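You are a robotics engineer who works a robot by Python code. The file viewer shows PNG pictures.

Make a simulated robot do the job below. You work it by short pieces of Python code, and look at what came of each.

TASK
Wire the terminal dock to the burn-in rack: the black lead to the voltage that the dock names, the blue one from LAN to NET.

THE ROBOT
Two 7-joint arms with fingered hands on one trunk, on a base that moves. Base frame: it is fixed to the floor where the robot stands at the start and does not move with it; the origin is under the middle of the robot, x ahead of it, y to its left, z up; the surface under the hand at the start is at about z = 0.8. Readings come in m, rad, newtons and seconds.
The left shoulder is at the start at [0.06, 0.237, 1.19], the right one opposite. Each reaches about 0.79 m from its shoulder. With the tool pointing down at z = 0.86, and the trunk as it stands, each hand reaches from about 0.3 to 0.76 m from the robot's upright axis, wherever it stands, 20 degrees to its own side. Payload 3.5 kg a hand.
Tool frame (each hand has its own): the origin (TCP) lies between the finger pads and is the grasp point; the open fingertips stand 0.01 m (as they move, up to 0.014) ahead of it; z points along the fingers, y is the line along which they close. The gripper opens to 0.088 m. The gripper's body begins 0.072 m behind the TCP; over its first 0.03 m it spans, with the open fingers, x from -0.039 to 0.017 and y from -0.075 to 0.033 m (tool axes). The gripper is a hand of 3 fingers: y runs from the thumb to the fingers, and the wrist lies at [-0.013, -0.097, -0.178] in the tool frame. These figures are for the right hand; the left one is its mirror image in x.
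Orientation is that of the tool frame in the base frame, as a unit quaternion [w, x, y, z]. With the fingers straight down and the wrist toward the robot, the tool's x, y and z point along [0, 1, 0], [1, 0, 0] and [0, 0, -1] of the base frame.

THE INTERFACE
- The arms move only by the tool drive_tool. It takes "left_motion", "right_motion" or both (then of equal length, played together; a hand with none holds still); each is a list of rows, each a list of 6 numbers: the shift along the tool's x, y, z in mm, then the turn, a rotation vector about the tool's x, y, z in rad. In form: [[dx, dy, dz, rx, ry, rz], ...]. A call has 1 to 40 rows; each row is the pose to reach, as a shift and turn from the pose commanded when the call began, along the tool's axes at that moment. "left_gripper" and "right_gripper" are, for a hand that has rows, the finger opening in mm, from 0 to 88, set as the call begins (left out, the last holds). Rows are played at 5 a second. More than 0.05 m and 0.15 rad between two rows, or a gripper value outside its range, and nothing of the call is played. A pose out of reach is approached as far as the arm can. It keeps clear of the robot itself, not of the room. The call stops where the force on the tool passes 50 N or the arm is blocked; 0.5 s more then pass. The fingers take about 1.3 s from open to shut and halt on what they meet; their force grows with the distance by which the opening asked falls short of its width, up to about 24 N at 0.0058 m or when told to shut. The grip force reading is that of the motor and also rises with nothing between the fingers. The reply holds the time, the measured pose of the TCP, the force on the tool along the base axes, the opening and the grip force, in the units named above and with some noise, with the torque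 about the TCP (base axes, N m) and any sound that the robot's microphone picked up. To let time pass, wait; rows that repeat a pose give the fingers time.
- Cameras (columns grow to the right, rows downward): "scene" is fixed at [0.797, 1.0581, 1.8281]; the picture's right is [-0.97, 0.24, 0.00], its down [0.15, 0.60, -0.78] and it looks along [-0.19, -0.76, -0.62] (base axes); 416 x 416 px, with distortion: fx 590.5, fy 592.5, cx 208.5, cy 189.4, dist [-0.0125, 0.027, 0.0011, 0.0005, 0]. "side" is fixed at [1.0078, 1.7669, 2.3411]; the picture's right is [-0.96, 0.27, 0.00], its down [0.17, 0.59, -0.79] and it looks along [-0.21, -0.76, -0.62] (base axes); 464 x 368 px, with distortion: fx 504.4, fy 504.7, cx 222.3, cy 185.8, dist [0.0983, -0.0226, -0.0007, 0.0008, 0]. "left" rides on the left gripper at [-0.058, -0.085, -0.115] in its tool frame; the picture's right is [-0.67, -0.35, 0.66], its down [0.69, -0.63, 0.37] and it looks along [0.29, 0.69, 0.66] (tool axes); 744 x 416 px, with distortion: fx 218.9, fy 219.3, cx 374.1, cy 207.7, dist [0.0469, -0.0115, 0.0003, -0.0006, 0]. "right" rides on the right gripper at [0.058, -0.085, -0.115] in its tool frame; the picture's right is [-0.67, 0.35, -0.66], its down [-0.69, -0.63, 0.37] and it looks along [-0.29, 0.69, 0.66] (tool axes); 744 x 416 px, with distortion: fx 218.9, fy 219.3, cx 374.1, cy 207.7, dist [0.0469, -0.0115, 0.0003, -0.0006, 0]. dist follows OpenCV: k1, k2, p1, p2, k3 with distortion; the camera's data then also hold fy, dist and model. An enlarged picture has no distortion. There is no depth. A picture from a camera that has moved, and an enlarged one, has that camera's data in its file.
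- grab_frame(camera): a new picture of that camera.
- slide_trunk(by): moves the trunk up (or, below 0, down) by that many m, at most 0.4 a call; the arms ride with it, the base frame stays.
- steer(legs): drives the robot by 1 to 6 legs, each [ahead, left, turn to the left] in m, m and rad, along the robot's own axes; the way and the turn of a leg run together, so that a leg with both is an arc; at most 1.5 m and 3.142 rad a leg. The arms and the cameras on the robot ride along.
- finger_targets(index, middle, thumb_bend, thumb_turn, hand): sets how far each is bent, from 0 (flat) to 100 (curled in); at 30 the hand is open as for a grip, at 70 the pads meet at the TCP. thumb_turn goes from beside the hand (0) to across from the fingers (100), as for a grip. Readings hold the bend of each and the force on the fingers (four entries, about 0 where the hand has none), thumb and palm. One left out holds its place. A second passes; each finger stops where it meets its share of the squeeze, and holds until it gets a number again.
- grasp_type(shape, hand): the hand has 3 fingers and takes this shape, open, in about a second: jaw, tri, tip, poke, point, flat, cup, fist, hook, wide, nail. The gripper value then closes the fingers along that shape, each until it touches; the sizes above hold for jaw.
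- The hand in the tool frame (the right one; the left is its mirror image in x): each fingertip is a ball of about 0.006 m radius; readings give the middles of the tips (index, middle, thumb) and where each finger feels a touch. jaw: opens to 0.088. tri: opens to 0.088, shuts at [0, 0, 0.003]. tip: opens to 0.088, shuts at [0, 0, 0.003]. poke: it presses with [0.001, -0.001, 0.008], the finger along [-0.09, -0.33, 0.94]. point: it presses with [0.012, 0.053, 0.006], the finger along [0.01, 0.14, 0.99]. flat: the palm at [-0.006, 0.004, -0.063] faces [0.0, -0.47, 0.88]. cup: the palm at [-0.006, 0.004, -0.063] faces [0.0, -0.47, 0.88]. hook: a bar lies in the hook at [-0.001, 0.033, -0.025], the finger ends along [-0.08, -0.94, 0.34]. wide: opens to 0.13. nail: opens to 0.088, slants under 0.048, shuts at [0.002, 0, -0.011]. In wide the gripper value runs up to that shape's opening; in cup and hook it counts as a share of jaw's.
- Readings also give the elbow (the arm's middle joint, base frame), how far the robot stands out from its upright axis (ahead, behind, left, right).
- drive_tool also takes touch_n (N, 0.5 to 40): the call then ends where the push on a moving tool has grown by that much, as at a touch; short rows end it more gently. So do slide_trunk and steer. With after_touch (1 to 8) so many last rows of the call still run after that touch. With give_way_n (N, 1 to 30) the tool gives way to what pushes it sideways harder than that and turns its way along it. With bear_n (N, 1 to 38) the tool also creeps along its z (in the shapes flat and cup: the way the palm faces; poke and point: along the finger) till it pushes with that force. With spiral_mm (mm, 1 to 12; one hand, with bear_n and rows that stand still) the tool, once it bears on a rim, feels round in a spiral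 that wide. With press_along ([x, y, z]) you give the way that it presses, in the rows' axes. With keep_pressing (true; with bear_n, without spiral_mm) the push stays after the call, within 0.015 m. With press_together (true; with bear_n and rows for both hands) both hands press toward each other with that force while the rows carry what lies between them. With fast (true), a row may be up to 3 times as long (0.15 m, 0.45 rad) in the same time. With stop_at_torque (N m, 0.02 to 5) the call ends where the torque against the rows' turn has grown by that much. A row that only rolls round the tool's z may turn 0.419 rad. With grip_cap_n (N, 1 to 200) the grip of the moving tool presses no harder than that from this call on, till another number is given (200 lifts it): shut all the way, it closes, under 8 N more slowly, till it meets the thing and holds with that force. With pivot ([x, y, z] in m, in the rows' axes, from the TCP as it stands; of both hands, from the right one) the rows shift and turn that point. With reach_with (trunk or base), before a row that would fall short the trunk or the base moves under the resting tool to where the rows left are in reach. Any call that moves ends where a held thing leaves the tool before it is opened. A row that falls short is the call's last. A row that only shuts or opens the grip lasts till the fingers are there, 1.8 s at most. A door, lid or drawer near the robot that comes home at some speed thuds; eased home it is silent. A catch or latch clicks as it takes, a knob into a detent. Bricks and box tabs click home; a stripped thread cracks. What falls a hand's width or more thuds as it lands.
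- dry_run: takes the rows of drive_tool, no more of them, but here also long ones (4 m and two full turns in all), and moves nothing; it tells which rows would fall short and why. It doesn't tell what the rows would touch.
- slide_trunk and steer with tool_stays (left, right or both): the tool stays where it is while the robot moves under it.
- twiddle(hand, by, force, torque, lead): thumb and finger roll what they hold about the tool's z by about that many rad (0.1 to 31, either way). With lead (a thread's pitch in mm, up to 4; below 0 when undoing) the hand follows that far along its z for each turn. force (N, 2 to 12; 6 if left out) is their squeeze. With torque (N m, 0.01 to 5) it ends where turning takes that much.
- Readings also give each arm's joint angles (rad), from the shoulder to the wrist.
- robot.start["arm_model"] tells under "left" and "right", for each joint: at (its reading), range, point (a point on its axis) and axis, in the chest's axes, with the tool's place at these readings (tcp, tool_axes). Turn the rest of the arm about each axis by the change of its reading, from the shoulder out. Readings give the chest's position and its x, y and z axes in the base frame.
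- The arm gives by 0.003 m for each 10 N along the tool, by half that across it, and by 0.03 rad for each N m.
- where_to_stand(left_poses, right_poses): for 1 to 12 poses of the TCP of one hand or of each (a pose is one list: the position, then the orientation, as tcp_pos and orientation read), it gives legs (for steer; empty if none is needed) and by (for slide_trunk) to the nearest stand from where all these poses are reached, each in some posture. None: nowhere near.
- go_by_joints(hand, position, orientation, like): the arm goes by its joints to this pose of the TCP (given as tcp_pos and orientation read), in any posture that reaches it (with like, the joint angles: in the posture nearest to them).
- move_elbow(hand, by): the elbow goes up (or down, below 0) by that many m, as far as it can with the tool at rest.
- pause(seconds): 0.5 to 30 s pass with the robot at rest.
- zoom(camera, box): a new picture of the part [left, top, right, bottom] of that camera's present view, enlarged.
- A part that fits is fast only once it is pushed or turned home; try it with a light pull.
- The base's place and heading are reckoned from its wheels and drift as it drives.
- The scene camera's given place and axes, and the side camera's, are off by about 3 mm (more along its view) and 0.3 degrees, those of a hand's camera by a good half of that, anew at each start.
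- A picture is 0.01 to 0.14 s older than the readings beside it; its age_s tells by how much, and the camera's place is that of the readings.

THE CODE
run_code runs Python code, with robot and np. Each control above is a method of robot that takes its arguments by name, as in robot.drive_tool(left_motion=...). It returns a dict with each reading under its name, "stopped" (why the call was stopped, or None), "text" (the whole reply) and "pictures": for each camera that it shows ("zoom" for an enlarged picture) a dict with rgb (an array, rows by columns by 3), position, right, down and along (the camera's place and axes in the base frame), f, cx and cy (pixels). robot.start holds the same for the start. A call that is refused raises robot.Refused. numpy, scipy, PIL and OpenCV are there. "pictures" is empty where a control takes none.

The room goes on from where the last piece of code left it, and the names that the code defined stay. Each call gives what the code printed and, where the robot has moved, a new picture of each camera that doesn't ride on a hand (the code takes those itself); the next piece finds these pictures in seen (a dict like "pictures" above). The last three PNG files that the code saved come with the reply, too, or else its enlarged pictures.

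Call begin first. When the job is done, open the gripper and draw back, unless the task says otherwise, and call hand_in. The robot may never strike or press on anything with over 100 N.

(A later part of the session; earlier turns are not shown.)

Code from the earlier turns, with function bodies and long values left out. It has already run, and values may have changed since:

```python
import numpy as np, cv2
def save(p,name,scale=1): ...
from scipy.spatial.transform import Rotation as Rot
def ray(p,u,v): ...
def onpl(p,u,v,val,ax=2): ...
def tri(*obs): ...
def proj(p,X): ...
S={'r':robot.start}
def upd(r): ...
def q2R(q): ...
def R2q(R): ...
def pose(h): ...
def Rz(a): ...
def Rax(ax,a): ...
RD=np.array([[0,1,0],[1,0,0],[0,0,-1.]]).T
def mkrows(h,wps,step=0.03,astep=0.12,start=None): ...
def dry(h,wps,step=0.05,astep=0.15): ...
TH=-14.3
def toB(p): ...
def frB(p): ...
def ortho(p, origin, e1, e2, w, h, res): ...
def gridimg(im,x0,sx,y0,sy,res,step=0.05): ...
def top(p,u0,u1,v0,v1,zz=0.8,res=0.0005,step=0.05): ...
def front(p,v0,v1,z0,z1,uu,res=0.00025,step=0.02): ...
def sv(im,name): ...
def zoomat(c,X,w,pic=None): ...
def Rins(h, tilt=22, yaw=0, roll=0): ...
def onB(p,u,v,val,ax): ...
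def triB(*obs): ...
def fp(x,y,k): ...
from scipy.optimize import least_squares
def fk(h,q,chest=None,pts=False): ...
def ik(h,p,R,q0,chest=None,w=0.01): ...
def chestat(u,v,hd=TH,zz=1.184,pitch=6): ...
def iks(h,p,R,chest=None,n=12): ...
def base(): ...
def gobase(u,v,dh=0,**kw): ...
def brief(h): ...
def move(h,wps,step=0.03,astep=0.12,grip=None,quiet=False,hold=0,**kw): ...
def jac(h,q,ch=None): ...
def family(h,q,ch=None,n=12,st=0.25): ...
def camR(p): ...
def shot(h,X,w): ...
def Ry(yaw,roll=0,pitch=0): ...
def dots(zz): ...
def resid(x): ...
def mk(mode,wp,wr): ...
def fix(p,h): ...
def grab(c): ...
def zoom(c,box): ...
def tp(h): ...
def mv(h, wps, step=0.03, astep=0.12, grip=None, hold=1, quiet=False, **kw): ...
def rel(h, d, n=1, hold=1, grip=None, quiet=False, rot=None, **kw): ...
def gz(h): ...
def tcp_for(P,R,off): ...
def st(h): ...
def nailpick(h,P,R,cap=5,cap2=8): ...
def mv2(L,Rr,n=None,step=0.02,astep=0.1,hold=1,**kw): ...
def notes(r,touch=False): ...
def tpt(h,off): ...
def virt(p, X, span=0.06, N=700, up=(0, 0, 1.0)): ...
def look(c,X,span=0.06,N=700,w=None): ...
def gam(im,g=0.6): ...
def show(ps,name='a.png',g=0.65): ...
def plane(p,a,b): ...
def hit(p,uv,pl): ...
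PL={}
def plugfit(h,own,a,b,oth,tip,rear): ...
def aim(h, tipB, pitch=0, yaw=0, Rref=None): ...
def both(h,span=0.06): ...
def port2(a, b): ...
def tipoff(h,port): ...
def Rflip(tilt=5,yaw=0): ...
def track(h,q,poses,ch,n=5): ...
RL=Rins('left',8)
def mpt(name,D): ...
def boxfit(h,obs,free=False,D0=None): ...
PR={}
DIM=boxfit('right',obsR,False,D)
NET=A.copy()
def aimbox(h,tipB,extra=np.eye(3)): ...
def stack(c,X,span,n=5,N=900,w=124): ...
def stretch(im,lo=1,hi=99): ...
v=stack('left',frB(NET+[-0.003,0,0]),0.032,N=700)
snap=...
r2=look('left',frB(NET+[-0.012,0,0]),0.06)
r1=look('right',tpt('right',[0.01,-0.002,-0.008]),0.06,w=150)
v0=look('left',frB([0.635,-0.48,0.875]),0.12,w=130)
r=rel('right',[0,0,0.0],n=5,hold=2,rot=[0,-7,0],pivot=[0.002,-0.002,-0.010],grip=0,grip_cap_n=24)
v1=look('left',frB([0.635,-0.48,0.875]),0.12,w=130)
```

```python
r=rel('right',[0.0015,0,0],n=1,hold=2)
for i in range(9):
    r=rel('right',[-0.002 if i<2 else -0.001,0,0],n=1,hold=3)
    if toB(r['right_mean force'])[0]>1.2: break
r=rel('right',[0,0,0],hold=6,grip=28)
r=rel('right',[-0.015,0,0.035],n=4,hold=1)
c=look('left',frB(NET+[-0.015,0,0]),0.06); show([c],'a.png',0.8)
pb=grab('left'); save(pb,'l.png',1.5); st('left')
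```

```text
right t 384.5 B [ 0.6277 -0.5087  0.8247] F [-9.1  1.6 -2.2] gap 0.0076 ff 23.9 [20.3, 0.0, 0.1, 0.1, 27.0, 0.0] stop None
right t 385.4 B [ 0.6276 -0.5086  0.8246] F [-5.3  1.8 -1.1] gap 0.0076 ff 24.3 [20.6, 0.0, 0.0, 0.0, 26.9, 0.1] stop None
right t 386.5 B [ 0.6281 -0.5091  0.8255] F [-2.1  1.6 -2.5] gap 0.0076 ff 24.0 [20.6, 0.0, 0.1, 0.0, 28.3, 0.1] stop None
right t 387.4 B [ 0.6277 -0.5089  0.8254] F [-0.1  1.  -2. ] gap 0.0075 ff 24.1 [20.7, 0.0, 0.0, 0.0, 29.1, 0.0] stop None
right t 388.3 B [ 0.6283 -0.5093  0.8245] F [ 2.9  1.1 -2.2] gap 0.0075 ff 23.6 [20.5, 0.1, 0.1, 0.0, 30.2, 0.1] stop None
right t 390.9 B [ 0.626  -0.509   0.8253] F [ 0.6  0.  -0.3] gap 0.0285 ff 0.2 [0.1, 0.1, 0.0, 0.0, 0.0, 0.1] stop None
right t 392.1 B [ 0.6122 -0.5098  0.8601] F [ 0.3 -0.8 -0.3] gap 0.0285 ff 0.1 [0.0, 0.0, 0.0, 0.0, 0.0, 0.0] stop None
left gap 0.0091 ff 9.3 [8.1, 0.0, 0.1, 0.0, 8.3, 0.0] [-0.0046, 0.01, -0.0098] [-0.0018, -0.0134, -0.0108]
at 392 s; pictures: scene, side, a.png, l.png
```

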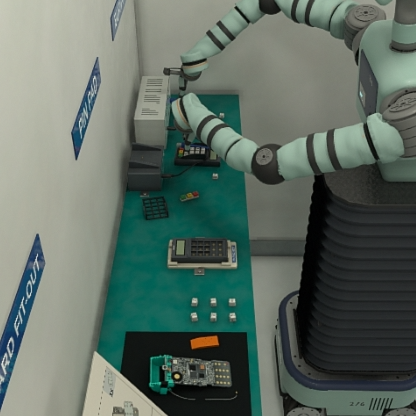

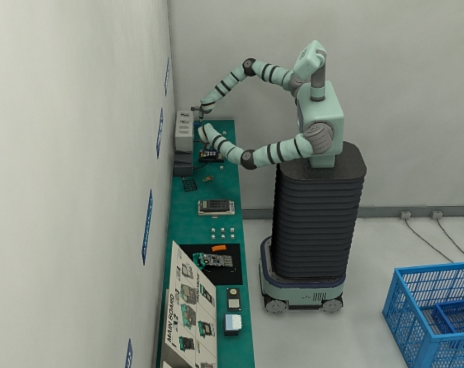

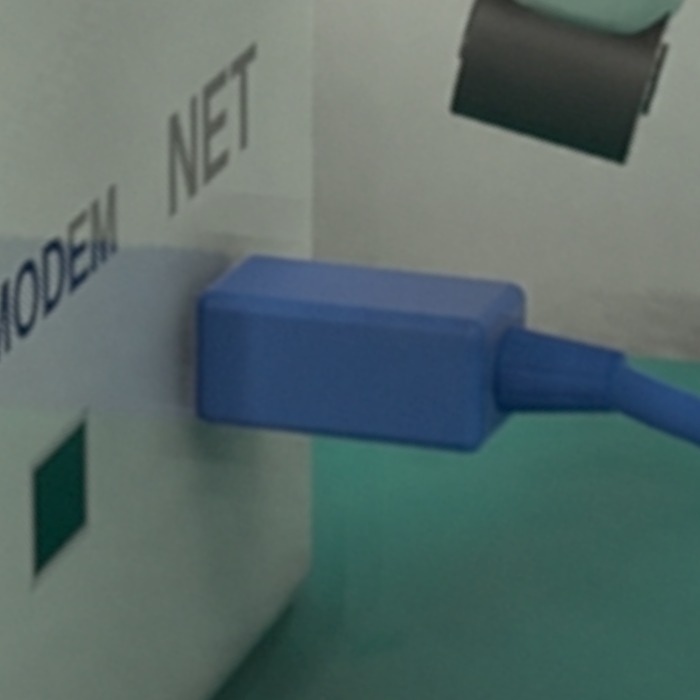

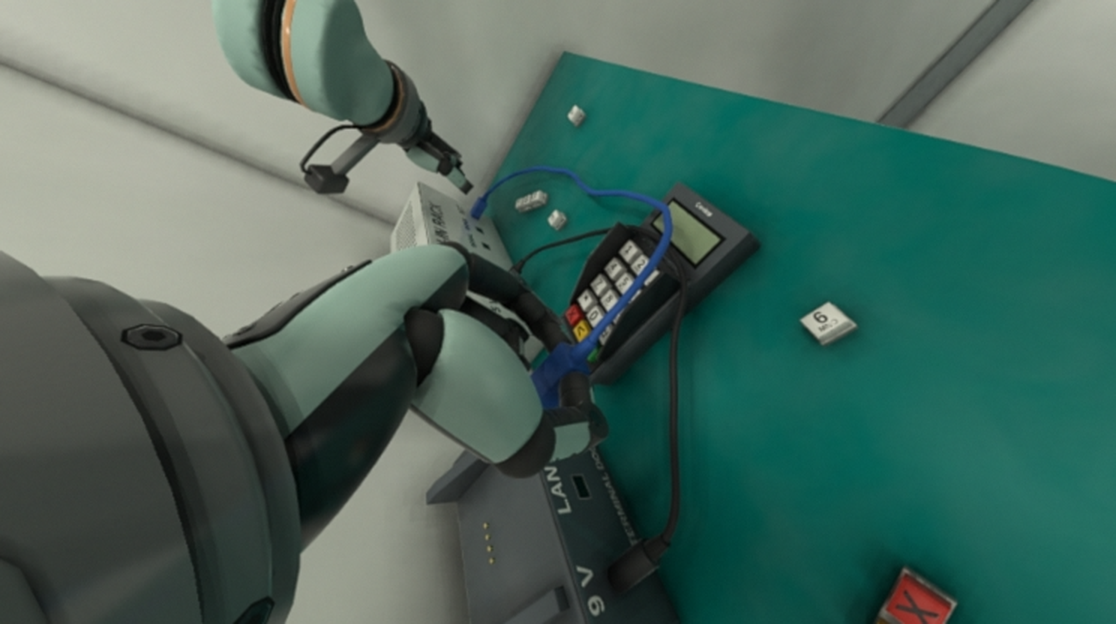

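```python
LAN=np.array([0.6445,-0.1345,0.835])
la=look('left',frB(LAN),0.05)
Rv=Rz(TH)@Rax([1,0,0],15)@Rz(78)@RD; print(toB(Rv[:,2]))
wp=[([0.56,-0.47,0.95],Rflip(4,0)),([0.48,-0.40,0.97],Rflip(0,-70)),([0.50,-0.38,0.97],Rflip(0,-130)),([0.55,-0.36,0.95],Rflip(0,-175)),([0.59,-0.35,0.885],Rv)]
Q=track('right',np.array(S['r']['right_joint angles']),[(toB(tp('right')[0]),tp('right')[1])]+[(np.array(a),b) for a,b in wp],None,3)
for q in Q[::3]: PP=fk('right',q,None,True)[2]@Rz(TH); print(q.round(2),PP[3].round(2),PP[5].round(2))
dry('right',[(frB(a),b) for a,b in wp])
show([la],'a.png')
```

```text
[ 0.      0.2588 -0.9659]
[ 1.5   1.09 -2.03  1.27 -2.35  1.26 -1.08] [ 0.33 -0.45  1.21] [ 0.56 -0.41  1.03]
[ 1.79  1.24 -2.1   1.58 -2.28  1.57 -1.26] [ 0.31 -0.46  1.28] [ 0.53 -0.37  1.13]
[ 1.76  1.16 -1.98  1.45 -1.86  2.15 -0.63] [ 0.32 -0.45  1.27] [ 0.57 -0.35  1.15]
[ 1.54  1.22 -1.72  1.23 -1.41  2.01  0.21] [ 0.31 -0.47  1.24] [ 0.58 -0.43  1.15]
[ 1.39  1.26 -1.55  1.23 -1.09  1.47  1.05] [ 0.3  -0.49  1.21] [ 0.57 -0.46  1.13]
[ 1.17  1.06 -1.42  0.86 -0.82  1.42  1.  ] [ 0.32 -0.46  1.14] [ 0.58 -0.49  1.03]
right hand would fall short: row 26 (row 26: joint 3, 5 at its end (1 is at the shoulder); short by 0.011 m and 2.217 rad; another posture of the arm reaches the last pose; with reach_with the robot looks for a place from which the rows are in reach)
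right fingertips at the last pose, as now bent (base frame): [[0.493, -0.469, 0.899], [0.488, -0.5, 0.922], [0.474, -0.505, 0.891]]
at 392 s; pictures: scene, side, a.png
```

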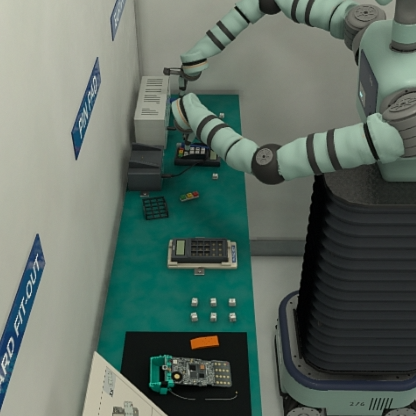

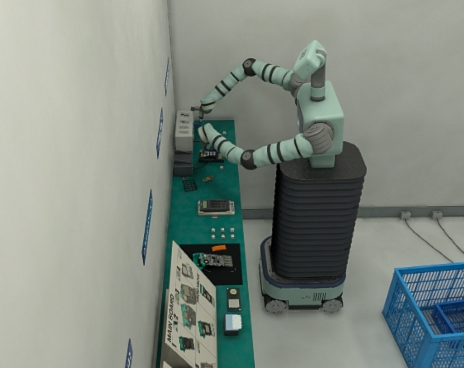

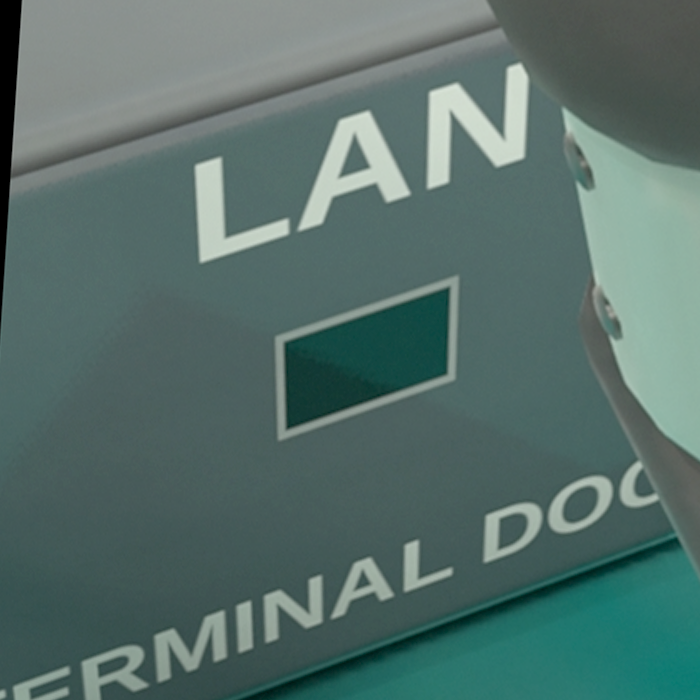

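```python
for a,b in wp:
    d=robot.dry_run(right_motion=mkrows('right',[(frB(a),b)],0.02,0.1))
    if 'every row is in reach' not in d['text']: print(d['text']); break
    r=mv('right',[(a,b)],step=0.02,astep=0.1); brief('right'); print(r['stands out'])
    if r['stopped'] or r['stands out'][3]>0.575: break
pa=grab('right'); save(pa,'r.png',1.5)
lb=look('right',frB(LAN),0.06); Xl=tpt('left',[0.008,-0.002,-0.008]); l1=look('left',Xl,0.06,w=150); l2=look('right',Xl,0.06)
show([lb],'b.png'); show([l1,l2],'a.png',0.75); st('left')
```

```text
right t 394.1 B [ 0.5583 -0.4688  0.9509] err [-1.7  1.2  0.9] [ 0.02 -0.11  0.12] F [ 0.7 -0.1  0.3] gap 0.0285 ff 0.1 stop None
right t 394.1 B [ 0.5582 -0.468   0.9495] F_B [ 0.7 -0.1  0.3] gap 0.0285 ff 0.1 q [ 1.8   1.25 -2.1   1.62 -2.3   1.58 -1.24] el [ 0.3  -0.47  1.28] stop None
[0.584, 0.254, 0.305, 0.524]
right t 397.0 B [ 0.4803 -0.4007  0.9709] err [ 0.3 -0.7  0.9] [-0.15 -0.15 -0.02] F [ 0.7 -0.3  0.1] gap 0.0285 ff 0.0 stop None
right t 397.0 B [ 0.4816 -0.4     0.9694] F_B [ 0.7 -0.3  0.1] gap 0.0285 ff 0.0 q [ 1.75  1.18 -1.97  1.48 -1.87  2.15 -0.61] el [ 0.32 -0.45  1.27] stop None
[0.582, 0.254, 0.305, 0.509]
right t 400.0 B [ 0.499  -0.3791  0.9705] err [-1.   0.9  0.5] [-0.09  0.25 -0.24] F [ 0.5 -0.2 -0.3] gap 0.0285 ff 0.0 stop None
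right t 400.0 B [ 0.4998 -0.3793  0.9692] F_B [ 0.5 -0.2 -0.3] gap 0.0285 ff 0.0 q [ 1.51  1.24 -1.66  1.25 -1.44  2.01  0.23] el [ 0.31 -0.47  1.23] stop None
[0.6, 0.254, 0.305, 0.529]
right t 401.9 B [ 0.5498 -0.3591  0.9488] err [-0.2  0.9 -1.2] [ 0.08 -0.08  0.44] F [-0.4  0.2  0.5] gap 0.0285 ff 0.0 stop None
right t 401.9 B [ 0.5504 -0.3587  0.9485] F_B [-0.4  0.2  0.5] gap 0.0285 ff 0.0 q [ 1.34  1.26 -1.46  1.25 -1.16  1.49  1.08] el [ 0.29 -0.49  1.21] stop None
[0.585, 0.254, 0.305, 0.541]
right t 403.5 B [ 0.588  -0.3514  0.886 ] err [-2.  -1.4  1. ] [ 0.17  0.02 -0.07] F [ 0.2 -1.3 -0.1] gap 0.0285 ff 0.0 stop None
right t 403.5 B [ 0.5886 -0.3509  0.8857] F_B [ 0.2 -1.3 -0.1] gap 0.0285 ff 0.0 q [ 1.13  1.07 -1.33  0.88 -0.89  1.42  1.03] el [ 0.31 -0.47  1.14] stop None
[0.596, 0.254, 0.305, 0.529]
left gap 0.0094 ff 9.0 [8.9, 0.1, 0.0, 0.0, 8.8, 0.1] [-0.0027, 0.0096, -0.0114] [-0.0034, -0.0135, -0.0108]
at 403 s; pictures: scene, side, r.png, b.png, a.png
```

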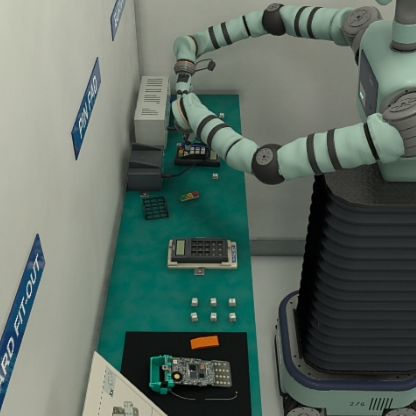

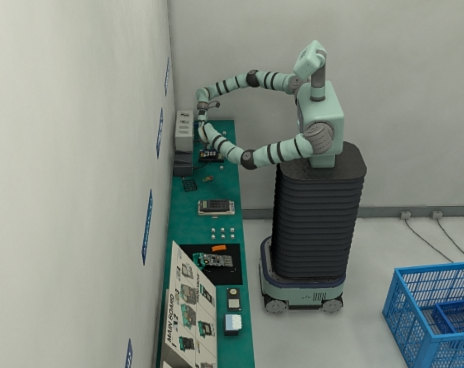

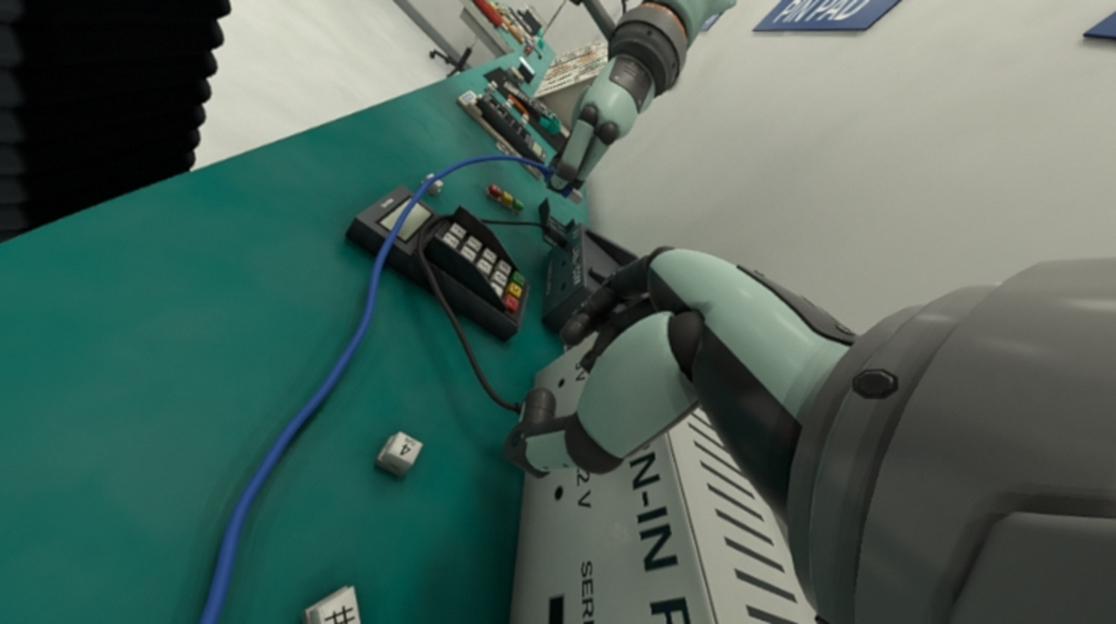

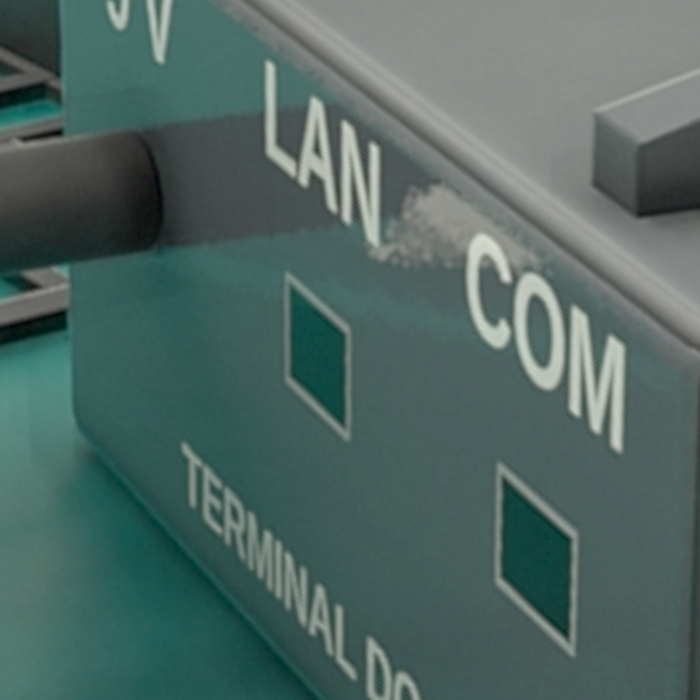

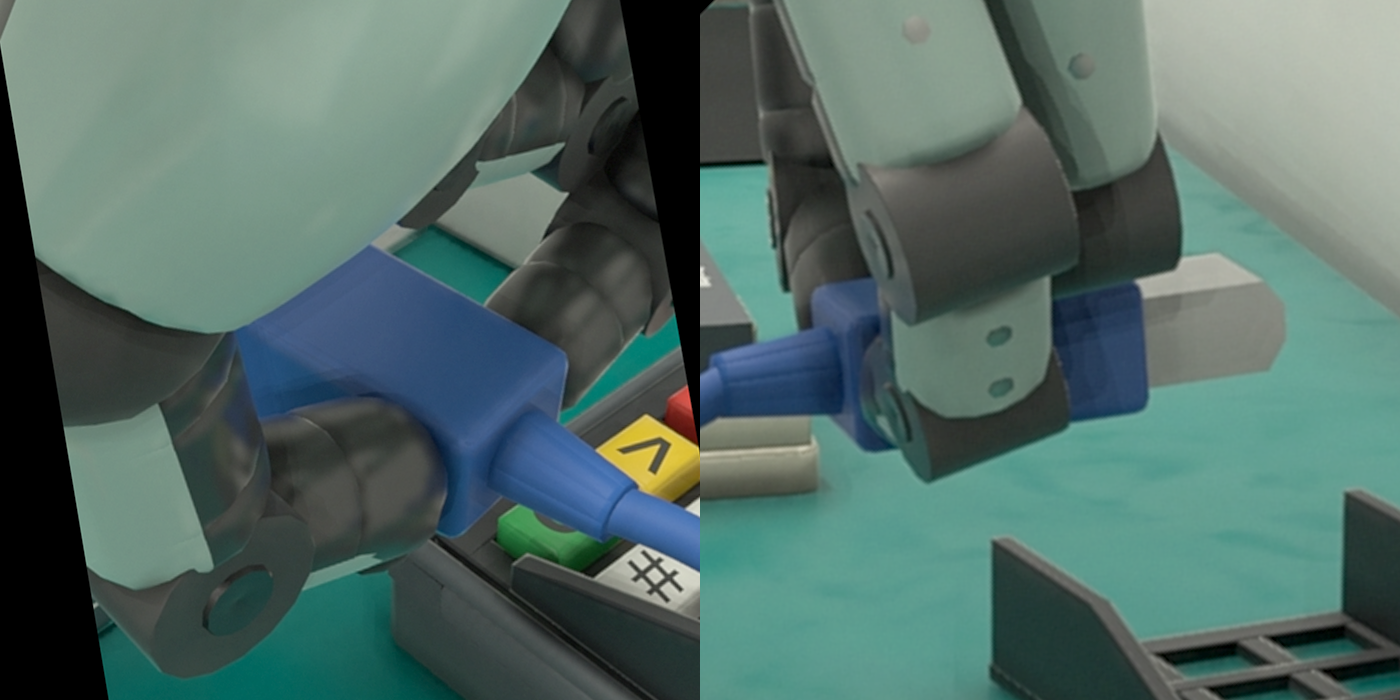

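```python
A,B=port2((la,(367.5,358)),(lb,(318,356))); print(A,B); LAN=B.copy()
_mpt=mpt
def mpt(name,D):
    if name=='e': return np.array([-D[2]-0.0103,0,0])
    return _mpt(name,D)
def boxfit2(h,obs,edges=()):
    D=DIM; p,R=obs[0][0]['tool']; R0=Rz(TH); p0=p+frB([0.015,0,0.008])
    def f(x):
        Rp=R0@Rot.from_rotvec(x[3:6]).as_matrix(); out=[]
        for k_,(pic,pts) in enumerate(obs):
            X=np.array([p0+x[:3]+Rp@mpt(n_,D)+(frB([x[6],0,0]) if k_ else 0) for n_ in pts])
            out.append((proj(pic,X)-np.array(list(pts.values()))).ravel())
        for pic,(n1_,n2_),uv in edges:
            a,b=proj(pic,[p0+x[:3]+Rp@mpt(n_,D) for n_ in (n1_,n2_)]); d=(b-a)/np.linalg.norm(b-a); w=np.array(uv)-a
            out.append([2*(d[0]*w[1]-d[1]*w[0])])
        return np.r_[np.concatenate(out),x[6]*300]
    o=least_squares(f,np.zeros(7),x_scale=[1e-3]*3+[0.02]*3+[1e-3],loss='soft_l1',f_scale=3); x=o.x
    Rp=R0@Rot.from_rotvec(x[3:6]).as_matrix(); T=p0+x[:3]+Rp@np.array([D[5],0,0])+frB([x[6],0,0])
    PL[h]=(R.T@(T-p),R.T@Rp[:,0]); PR[h]=R.T@Rp
    print(h,'tip',toB(T),'roll,pitch(down),yaw',np.degrees(x[3:6]).round(1),'shift',round(x[6]*1000,1),'tool',PL[h][0]); print(o.fun.round(0))
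boxfit2('left',[(l1,dict(rRT=(569,353),rLT=(463,445),rLB=(455,538),e=(623,513))),(l2,dict(fRB=(448,409),fRT=(440,280),mLT=(519,254),mRT=(560,282),mRB=(568,369),tRT=(585,303),tRB=(585,340),rRB=(160,452),rLT=(112,288),e=(17,384)))],[(l1,('rRT','fRT'),(372,245))])
P,RLi=aimbox('left',LAN+[-0.004,0,0]); print(P,np.degrees(toB(Rot.from_matrix(RLi@RL.T).as_rotvec())))
```

```text
[ 0.643  -0.1352  0.8352] [ 0.6413 -0.1352  0.8352]
left tip [ 0.6008 -0.1462  0.8999] roll,pitch(down),yaw [-1.  -3.8  3.9] shift -0.9 tool [ 0.0276 -0.0042 -0.0075]
[ 0.  1.  3.  0. -1.  3. -4. -1.  0. -0. -0.  2. -2.  2.  0.  0. -3. -0. -2. -1. -0.  0.  2. -2.  2. -1.  2. -0. -2. -0.]
[ 0.61   -0.1373  0.8258] [ 0.7789  4.2317 -4.224 ]
at 403 s; pictures: none, as the robot has not moved
```

```python
r=mv('left',[(P+[-0.004,0,0.03],RLi)],step=0.008,hold=1)
r=mv('left',[(P+[0,0,0.012],RLi)],step=0.005,hold=1,touch_n=3)
if not r['stopped']: r=mv('left',[(P,RLi)],step=0.003,hold=2,touch_n=2.5)
print(tipoff('left',LAN)); st('left'); notes(r,True)
l2=look('right',frB(LAN+[-0.018,0,0]),0.07); l1=look('left',tpt('left',[0.0,-0.015,-0.008]),0.09,w=200); show([l1,l2],'a.png',0.7)
v=stack('right',frB(LAN+[-0.003,0,0]),0.032); sv(stretch(v['rgb']),'b.png')
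pa=grab('right'); save(pa,'r.png',1.5)
```

```text
left t 405.3 B [ 0.6068 -0.1366  0.8541] err [ 0.9  0.7 -1.8] [-0.01 -0.1   0.27] F [-0.3 -0.8 -0.6] gap 0.0093 ff 8.9 stop None
left t 406.4 B [ 0.6036 -0.1369  0.8514] err [-6.4  0.4 13.6] [ 0.1  -0.05  0.11] F [-0.5 -0.2  0. ] gap 0.0093 ff 9.8 stop None
  >> left hand out of reach, approached as far as the arm can: row 2 (row 2: the arm is stretched; short by 0.005 m and 0.0 rad)
left t 407.5 B [ 0.6043 -0.1362  0.8478] err [-5.7  1.1 21.9] [ 0.01 -0.06  0.21] F [ 0.1 -0.5 -0.4] gap 0.0093 ff 8.3 stop None
  >> left hand out of reach, approached as far as the arm can: row 2 (row 2: the arm is stretched; short by 0.004 m and 0.0 rad)
[-9.7  1.2 22. ]
left gap 0.0093 ff 8.3 [8.9, 0.1, 0.1, 0.0, 8.9, 0.0] [-0.0027, 0.0096, -0.0114] [-0.0022, -0.013, -0.0105]
  >> left_touch: [[-0.0028, 0.0055, -0.0099], -, [-0.0024, -0.0093, -0.01]]
  >> left hand out of reach, approached as far as the arm can: row 2 (row 2: the arm is stretched; short by 0.004 m and 0.0 rad)
at 407 s; pictures: scene, side, a.png, b.png, r.png
```

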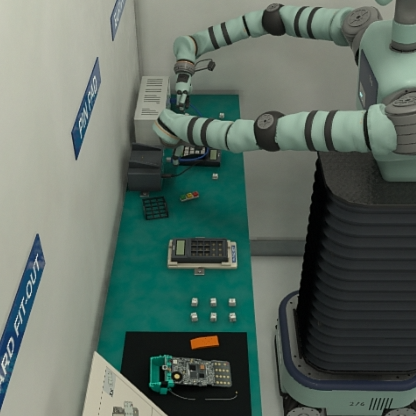

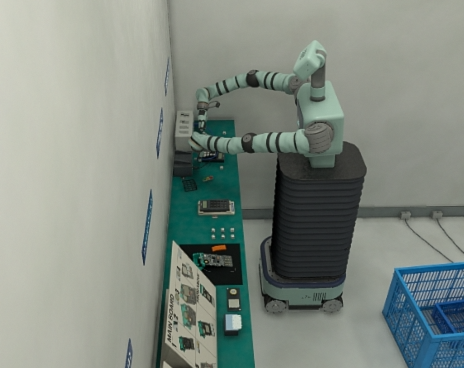

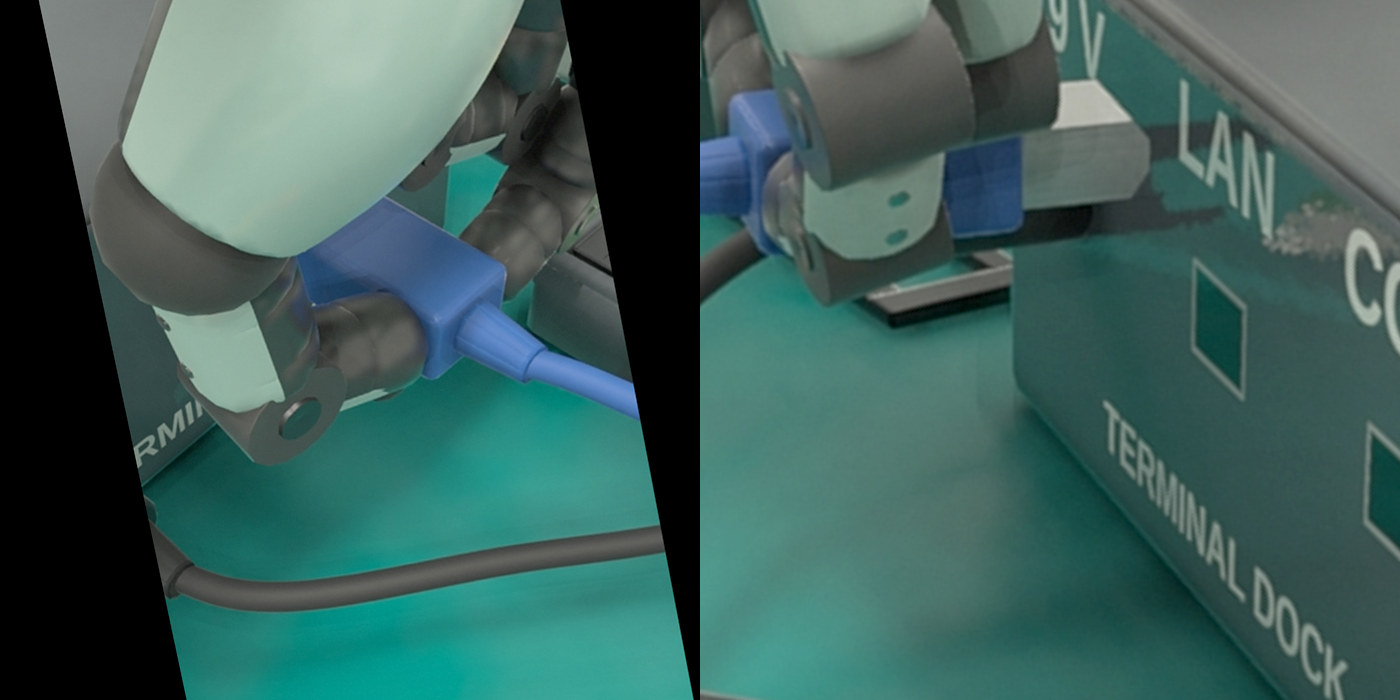

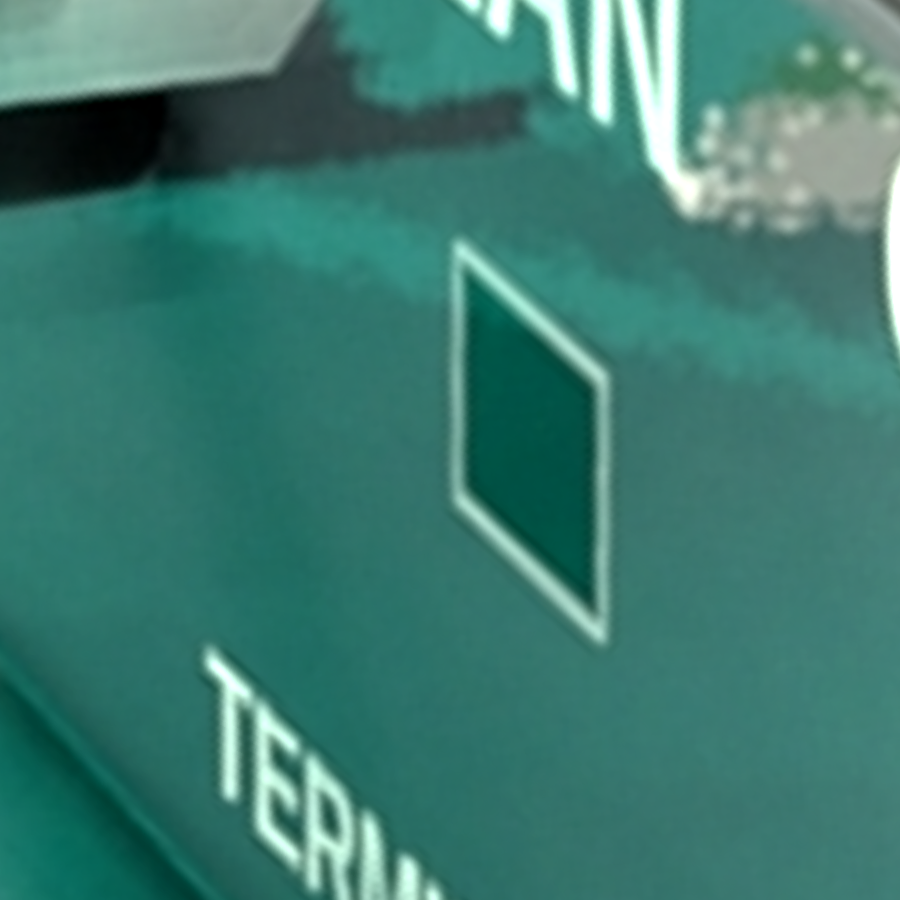

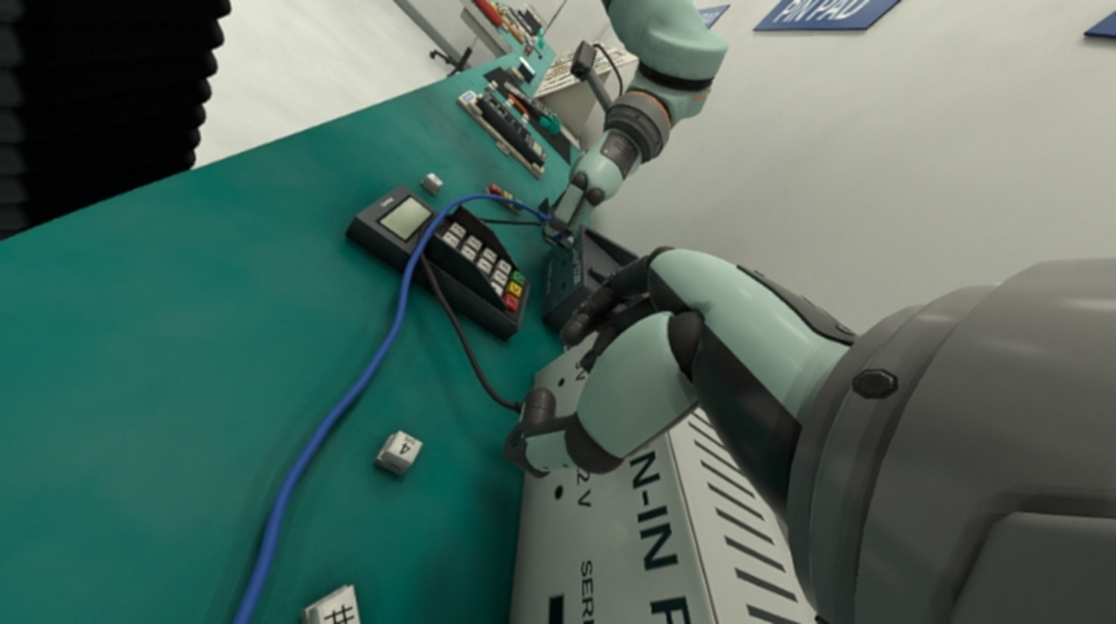

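```python
r=mv('left',[(P+[-0.022,0,0.035],RLi)],step=0.008,hold=1)
r=upd(robot.steer(legs=[[0.05,-0.012,0]],tool_stays='both')); print(base(),r['stopped'],r['stands out']); notes(r); brief('left'); brief('right'); st('left')
la=look('left',frB(LAN),0.05); lb=look('right',frB(LAN),0.05); show([la,lb],'a.png')
dry('left',[(frB(P),RLi),(frB(P+[0.02,0,0]),RLi)])
```

```text
left t 409.2 B [ 0.5843 -0.1362  0.8621] err [-3.7  1.1  1.2] [ 0.22 -0.25 -0.29] F [ 0.5 -0.6 -0.4] gap 0.0098 ff 9.1 stop None
(np.float64(0.09007640048665855), np.float64(-0.03111530291298963), np.float64(-0.2531279963229096)) None [0.554, 0.265, 0.308, 0.553]
left t 411.0 B [ 0.5824 -0.1356  0.864 ] F_B [0.4 0.6 0.3] gap 0.0087 ff 8.8 q [ 1.19  0.25 -1.03  1.17  1.72 -1.2  -0.4 ] el [0.42 0.2  1.06] stop None
right t 411.0 B [ 0.5873 -0.3512  0.8859] F_B [-0.1  0.2 -0.4] gap 0.0285 ff 0.0 q [ 1.03  1.26 -1.29  1.27 -0.84  1.2   1.17] el [ 0.32 -0.52  1.15] stop None
left gap 0.0087 ff 8.8 [9.3, 0.0, 0.0, 0.0, 9.2, 0.1] [-0.0027, 0.0096, -0.0114] [-0.0022, -0.013, -0.0105]
every row is in reach
left fingertips at the last pose, as now bent (base frame): [[0.572, -0.297, 0.835], [0.583, -0.289, 0.874], [0.58, -0.276, 0.836]]
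at 412 s; pictures: scene, side, a.png
```

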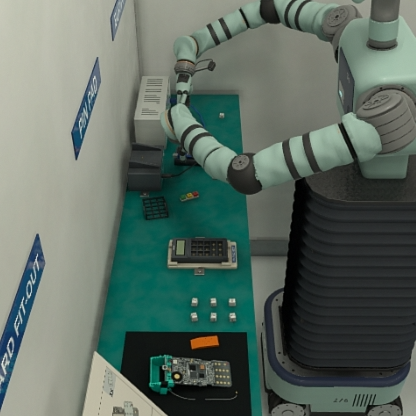

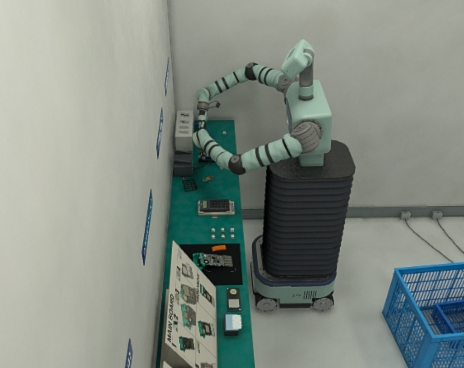

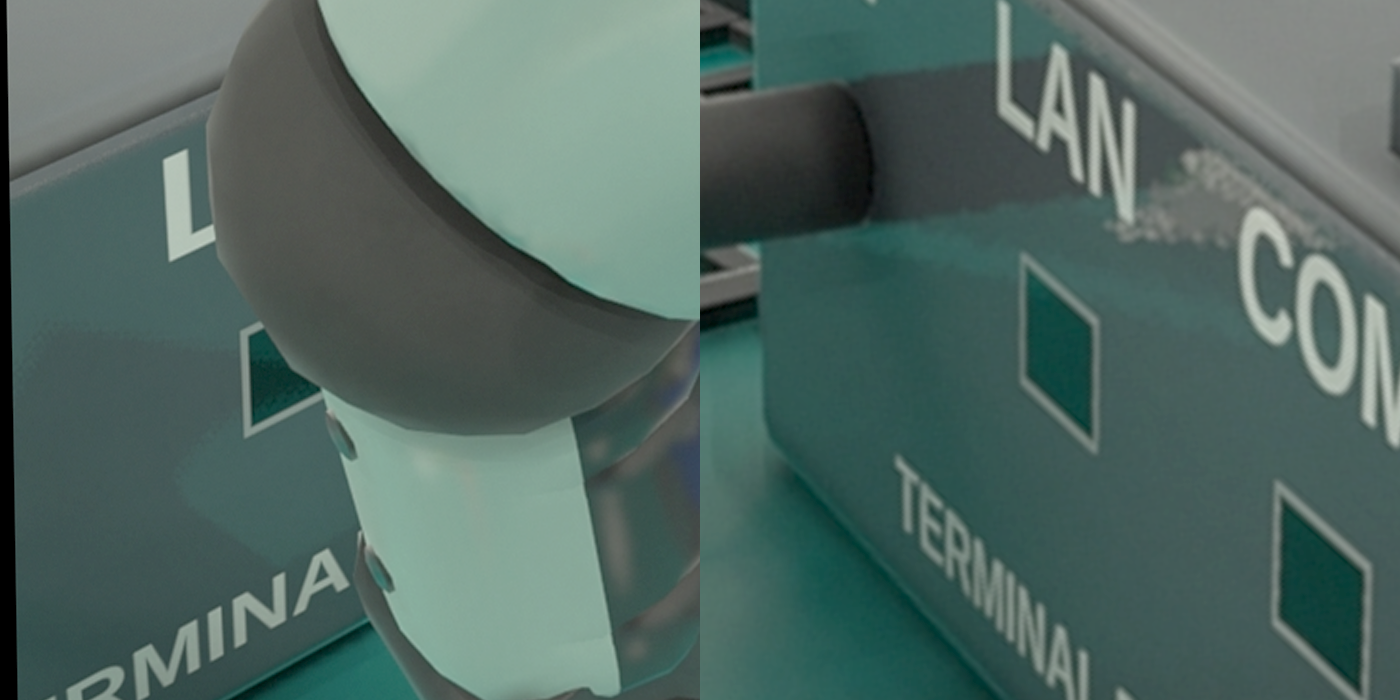

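```python
A,B=port2((la,(243,384.5)),(lb,(320.5,318))); print(A,B)
LAN=onB(lb,359.5,352,B[0],0); print(LAN)
P,RLi=aimbox('left',LAN+[-0.004,0,0])
r=mv('left',[(P+[-0.003,0,0.025],RLi)],step=0.008,hold=1)
r=mv('left',[(P+[0,0,0.012],RLi)],step=0.005,hold=1,touch_n=3)
if not r['stopped']: r=mv('left',[(P,RLi)],step=0.003,hold=2,touch_n=2.5)
print(tipoff('left',LAN)); st('left'); notes(r,True)
l2=look('right',frB(LAN+[-0.020,0,0]),0.07); l1=look('left',tpt('left',[0.0,-0.015,-0.008]),0.09,w=200); show([l1,l2],'a.png',0.7)
v=stack('right',frB(LAN+[-0.003,0,0]),0.032); sv(stretch(v['rgb']),'b.png')
pa=grab('right'); save(pa,'r.png',1.5)
```

```text
[ 0.6434 -0.1274  0.8346] [ 0.6421 -0.1274  0.8346]
[ 0.6421 -0.1349  0.8348]
left t 413.4 B [ 0.6111 -0.1369  0.8491] err [ 3.3  0.2 -1.3] [ 0.09 -0.13 -0.27] F [-0.1 -0.  -0.2] gap 0.0088 ff 8.9 stop None
left t 414.9 B [ 0.6083 -0.1383  0.8368] err [-2.5 -1.3 -0.6] [-0.09  0.07  0.3 ] F [ 0.7 -0.4 -0.1] gap 0.0088 ff 9.0 stop None
left t 416.3 B [ 0.6113 -0.1358  0.8268] err [0.5 1.3 1.3] [-0.03  0.21 -0.18] F [-0.3 -0.1  0.2] gap 0.0093 ff 9.2 stop None
[-3.5  1.2  1.2]
left gap 0.0093 ff 9.2 [8.3, 0.0, 0.0, 0.0, 8.2, 0.0] [-0.0027, 0.0095, -0.0097] [-0.0005, -0.0133, -0.0122]
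  >> left_touch: [[-0.0016, 0.0055, -0.0095], -, [-0.0007, -0.0089, -0.0098]]
at 416 s; pictures: scene, side, a.png, b.png, r.png
```

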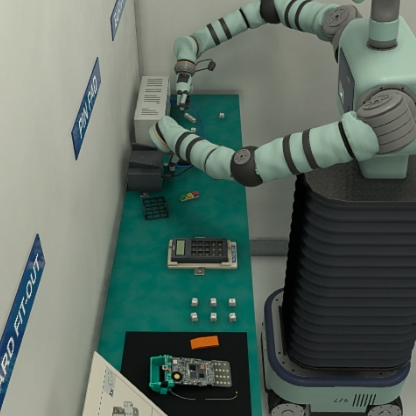

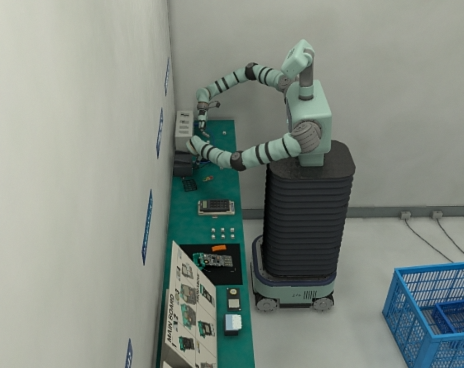

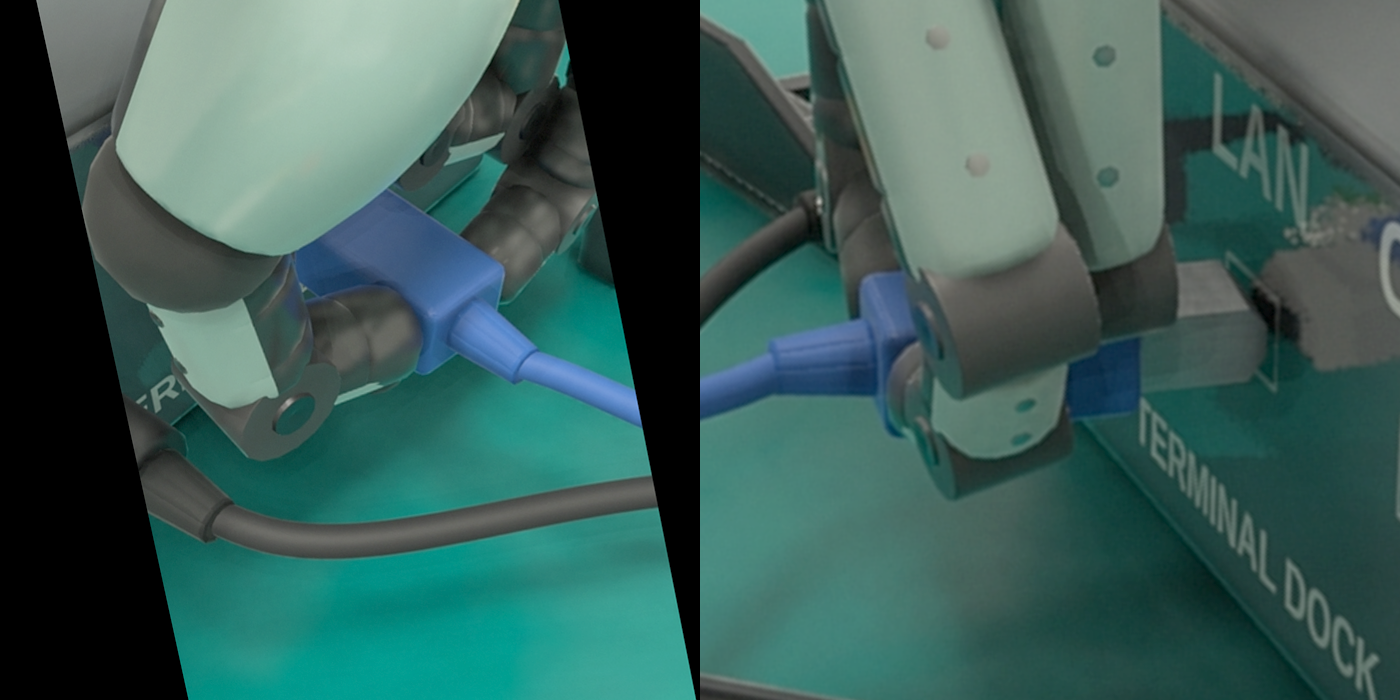

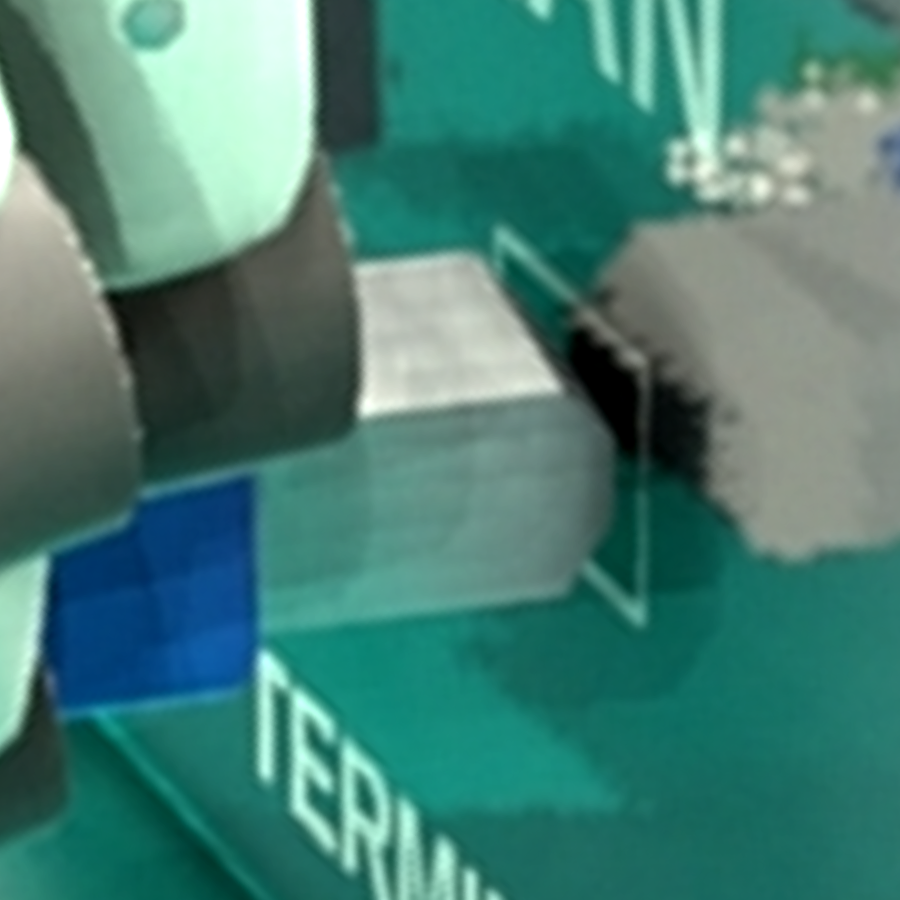

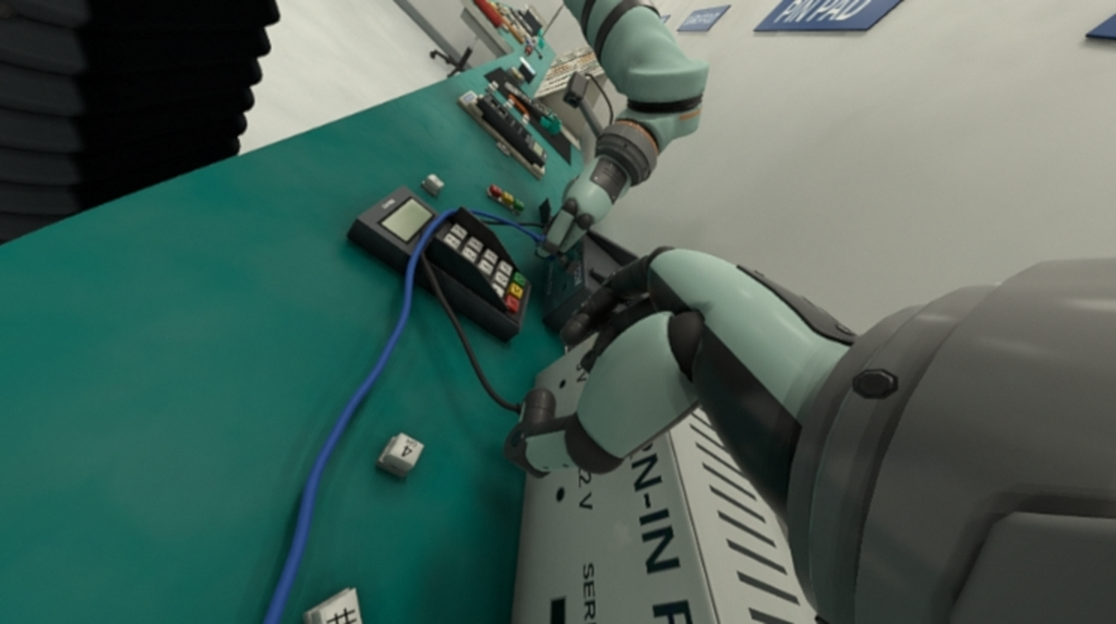

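```python
Xl=tpt('left',[0.005,-0.002,-0.008]); l1=stack('left',Xl,0.05,n=2,N=700,w=130); l2=stack('right',frB(LAN+[-0.026,0,0]),0.06,n=3,N=700)
show([stretch(l1['rgb']),stretch(l2['rgb'])],'a.png',0.8)
```

```text
at 416 s; pictures: a.png
```

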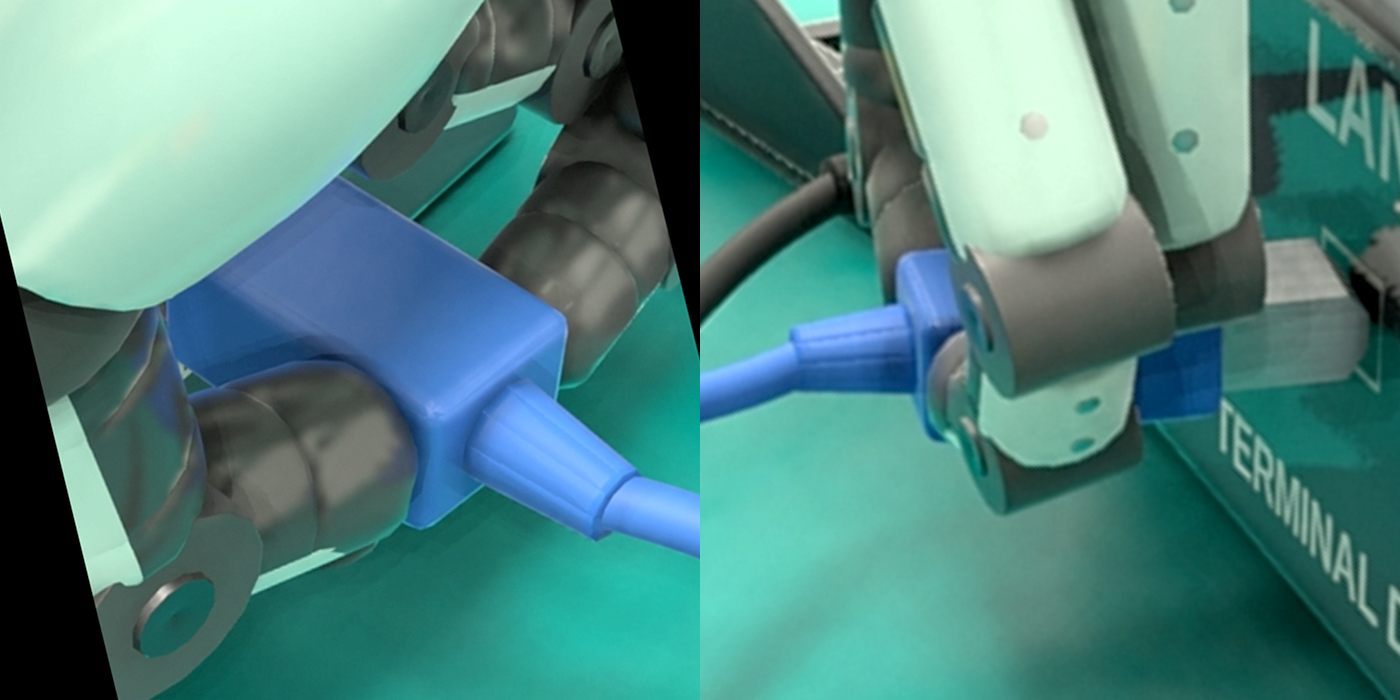

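```python
boxfit2('left',[(l1,dict(rRT=(570,317),rLT=(432,413),rLB=(420,533),e=(617,505),fLB=(168,356))),(l2,dict(fRB=(521,413),mLT=(615,238),mRT=(650,297),mRB=(650,378),tRT=(669,313),tRB=(668,350),rRB=(234,443),rLT=(196,252),e=(92,360)))],[(l1,('rRT','fRT'),(341,175)),(l1,('rLT','fLT'),(212,275))])
print('port by frame',onB(v,497,228,LAN[0],0),onB(v,647,360,LAN[0],0),onB(v,643,628,LAN[0],0))
print(tipoff('left',LAN))
```

```text
left tip [ 0.6427 -0.1378  0.8367] roll,pitch(down),yaw [ 2.3 -1.3 -6.7] shift 1.8 tool [ 0.0321 -0.0005 -0.008 ]
[ -3.   0.   1.   4.   2.  -0.  -3.  -1.   2.  -2.   2.  -0.  -2.   3.  -3.  -1.  -5.  -1.  -0.   1.  -0.  -1.  -1.  -2.   8.   3.   6.  -1.   7. -10.   1.]
port by frame [ 0.6421 -0.1319  0.8418] [ 0.6421 -0.1459  0.842 ] [ 0.6421 -0.1457  0.8319]
[ 0.6 -2.9  1.9]
at 416 s; pictures: none, as the robot has not moved
```

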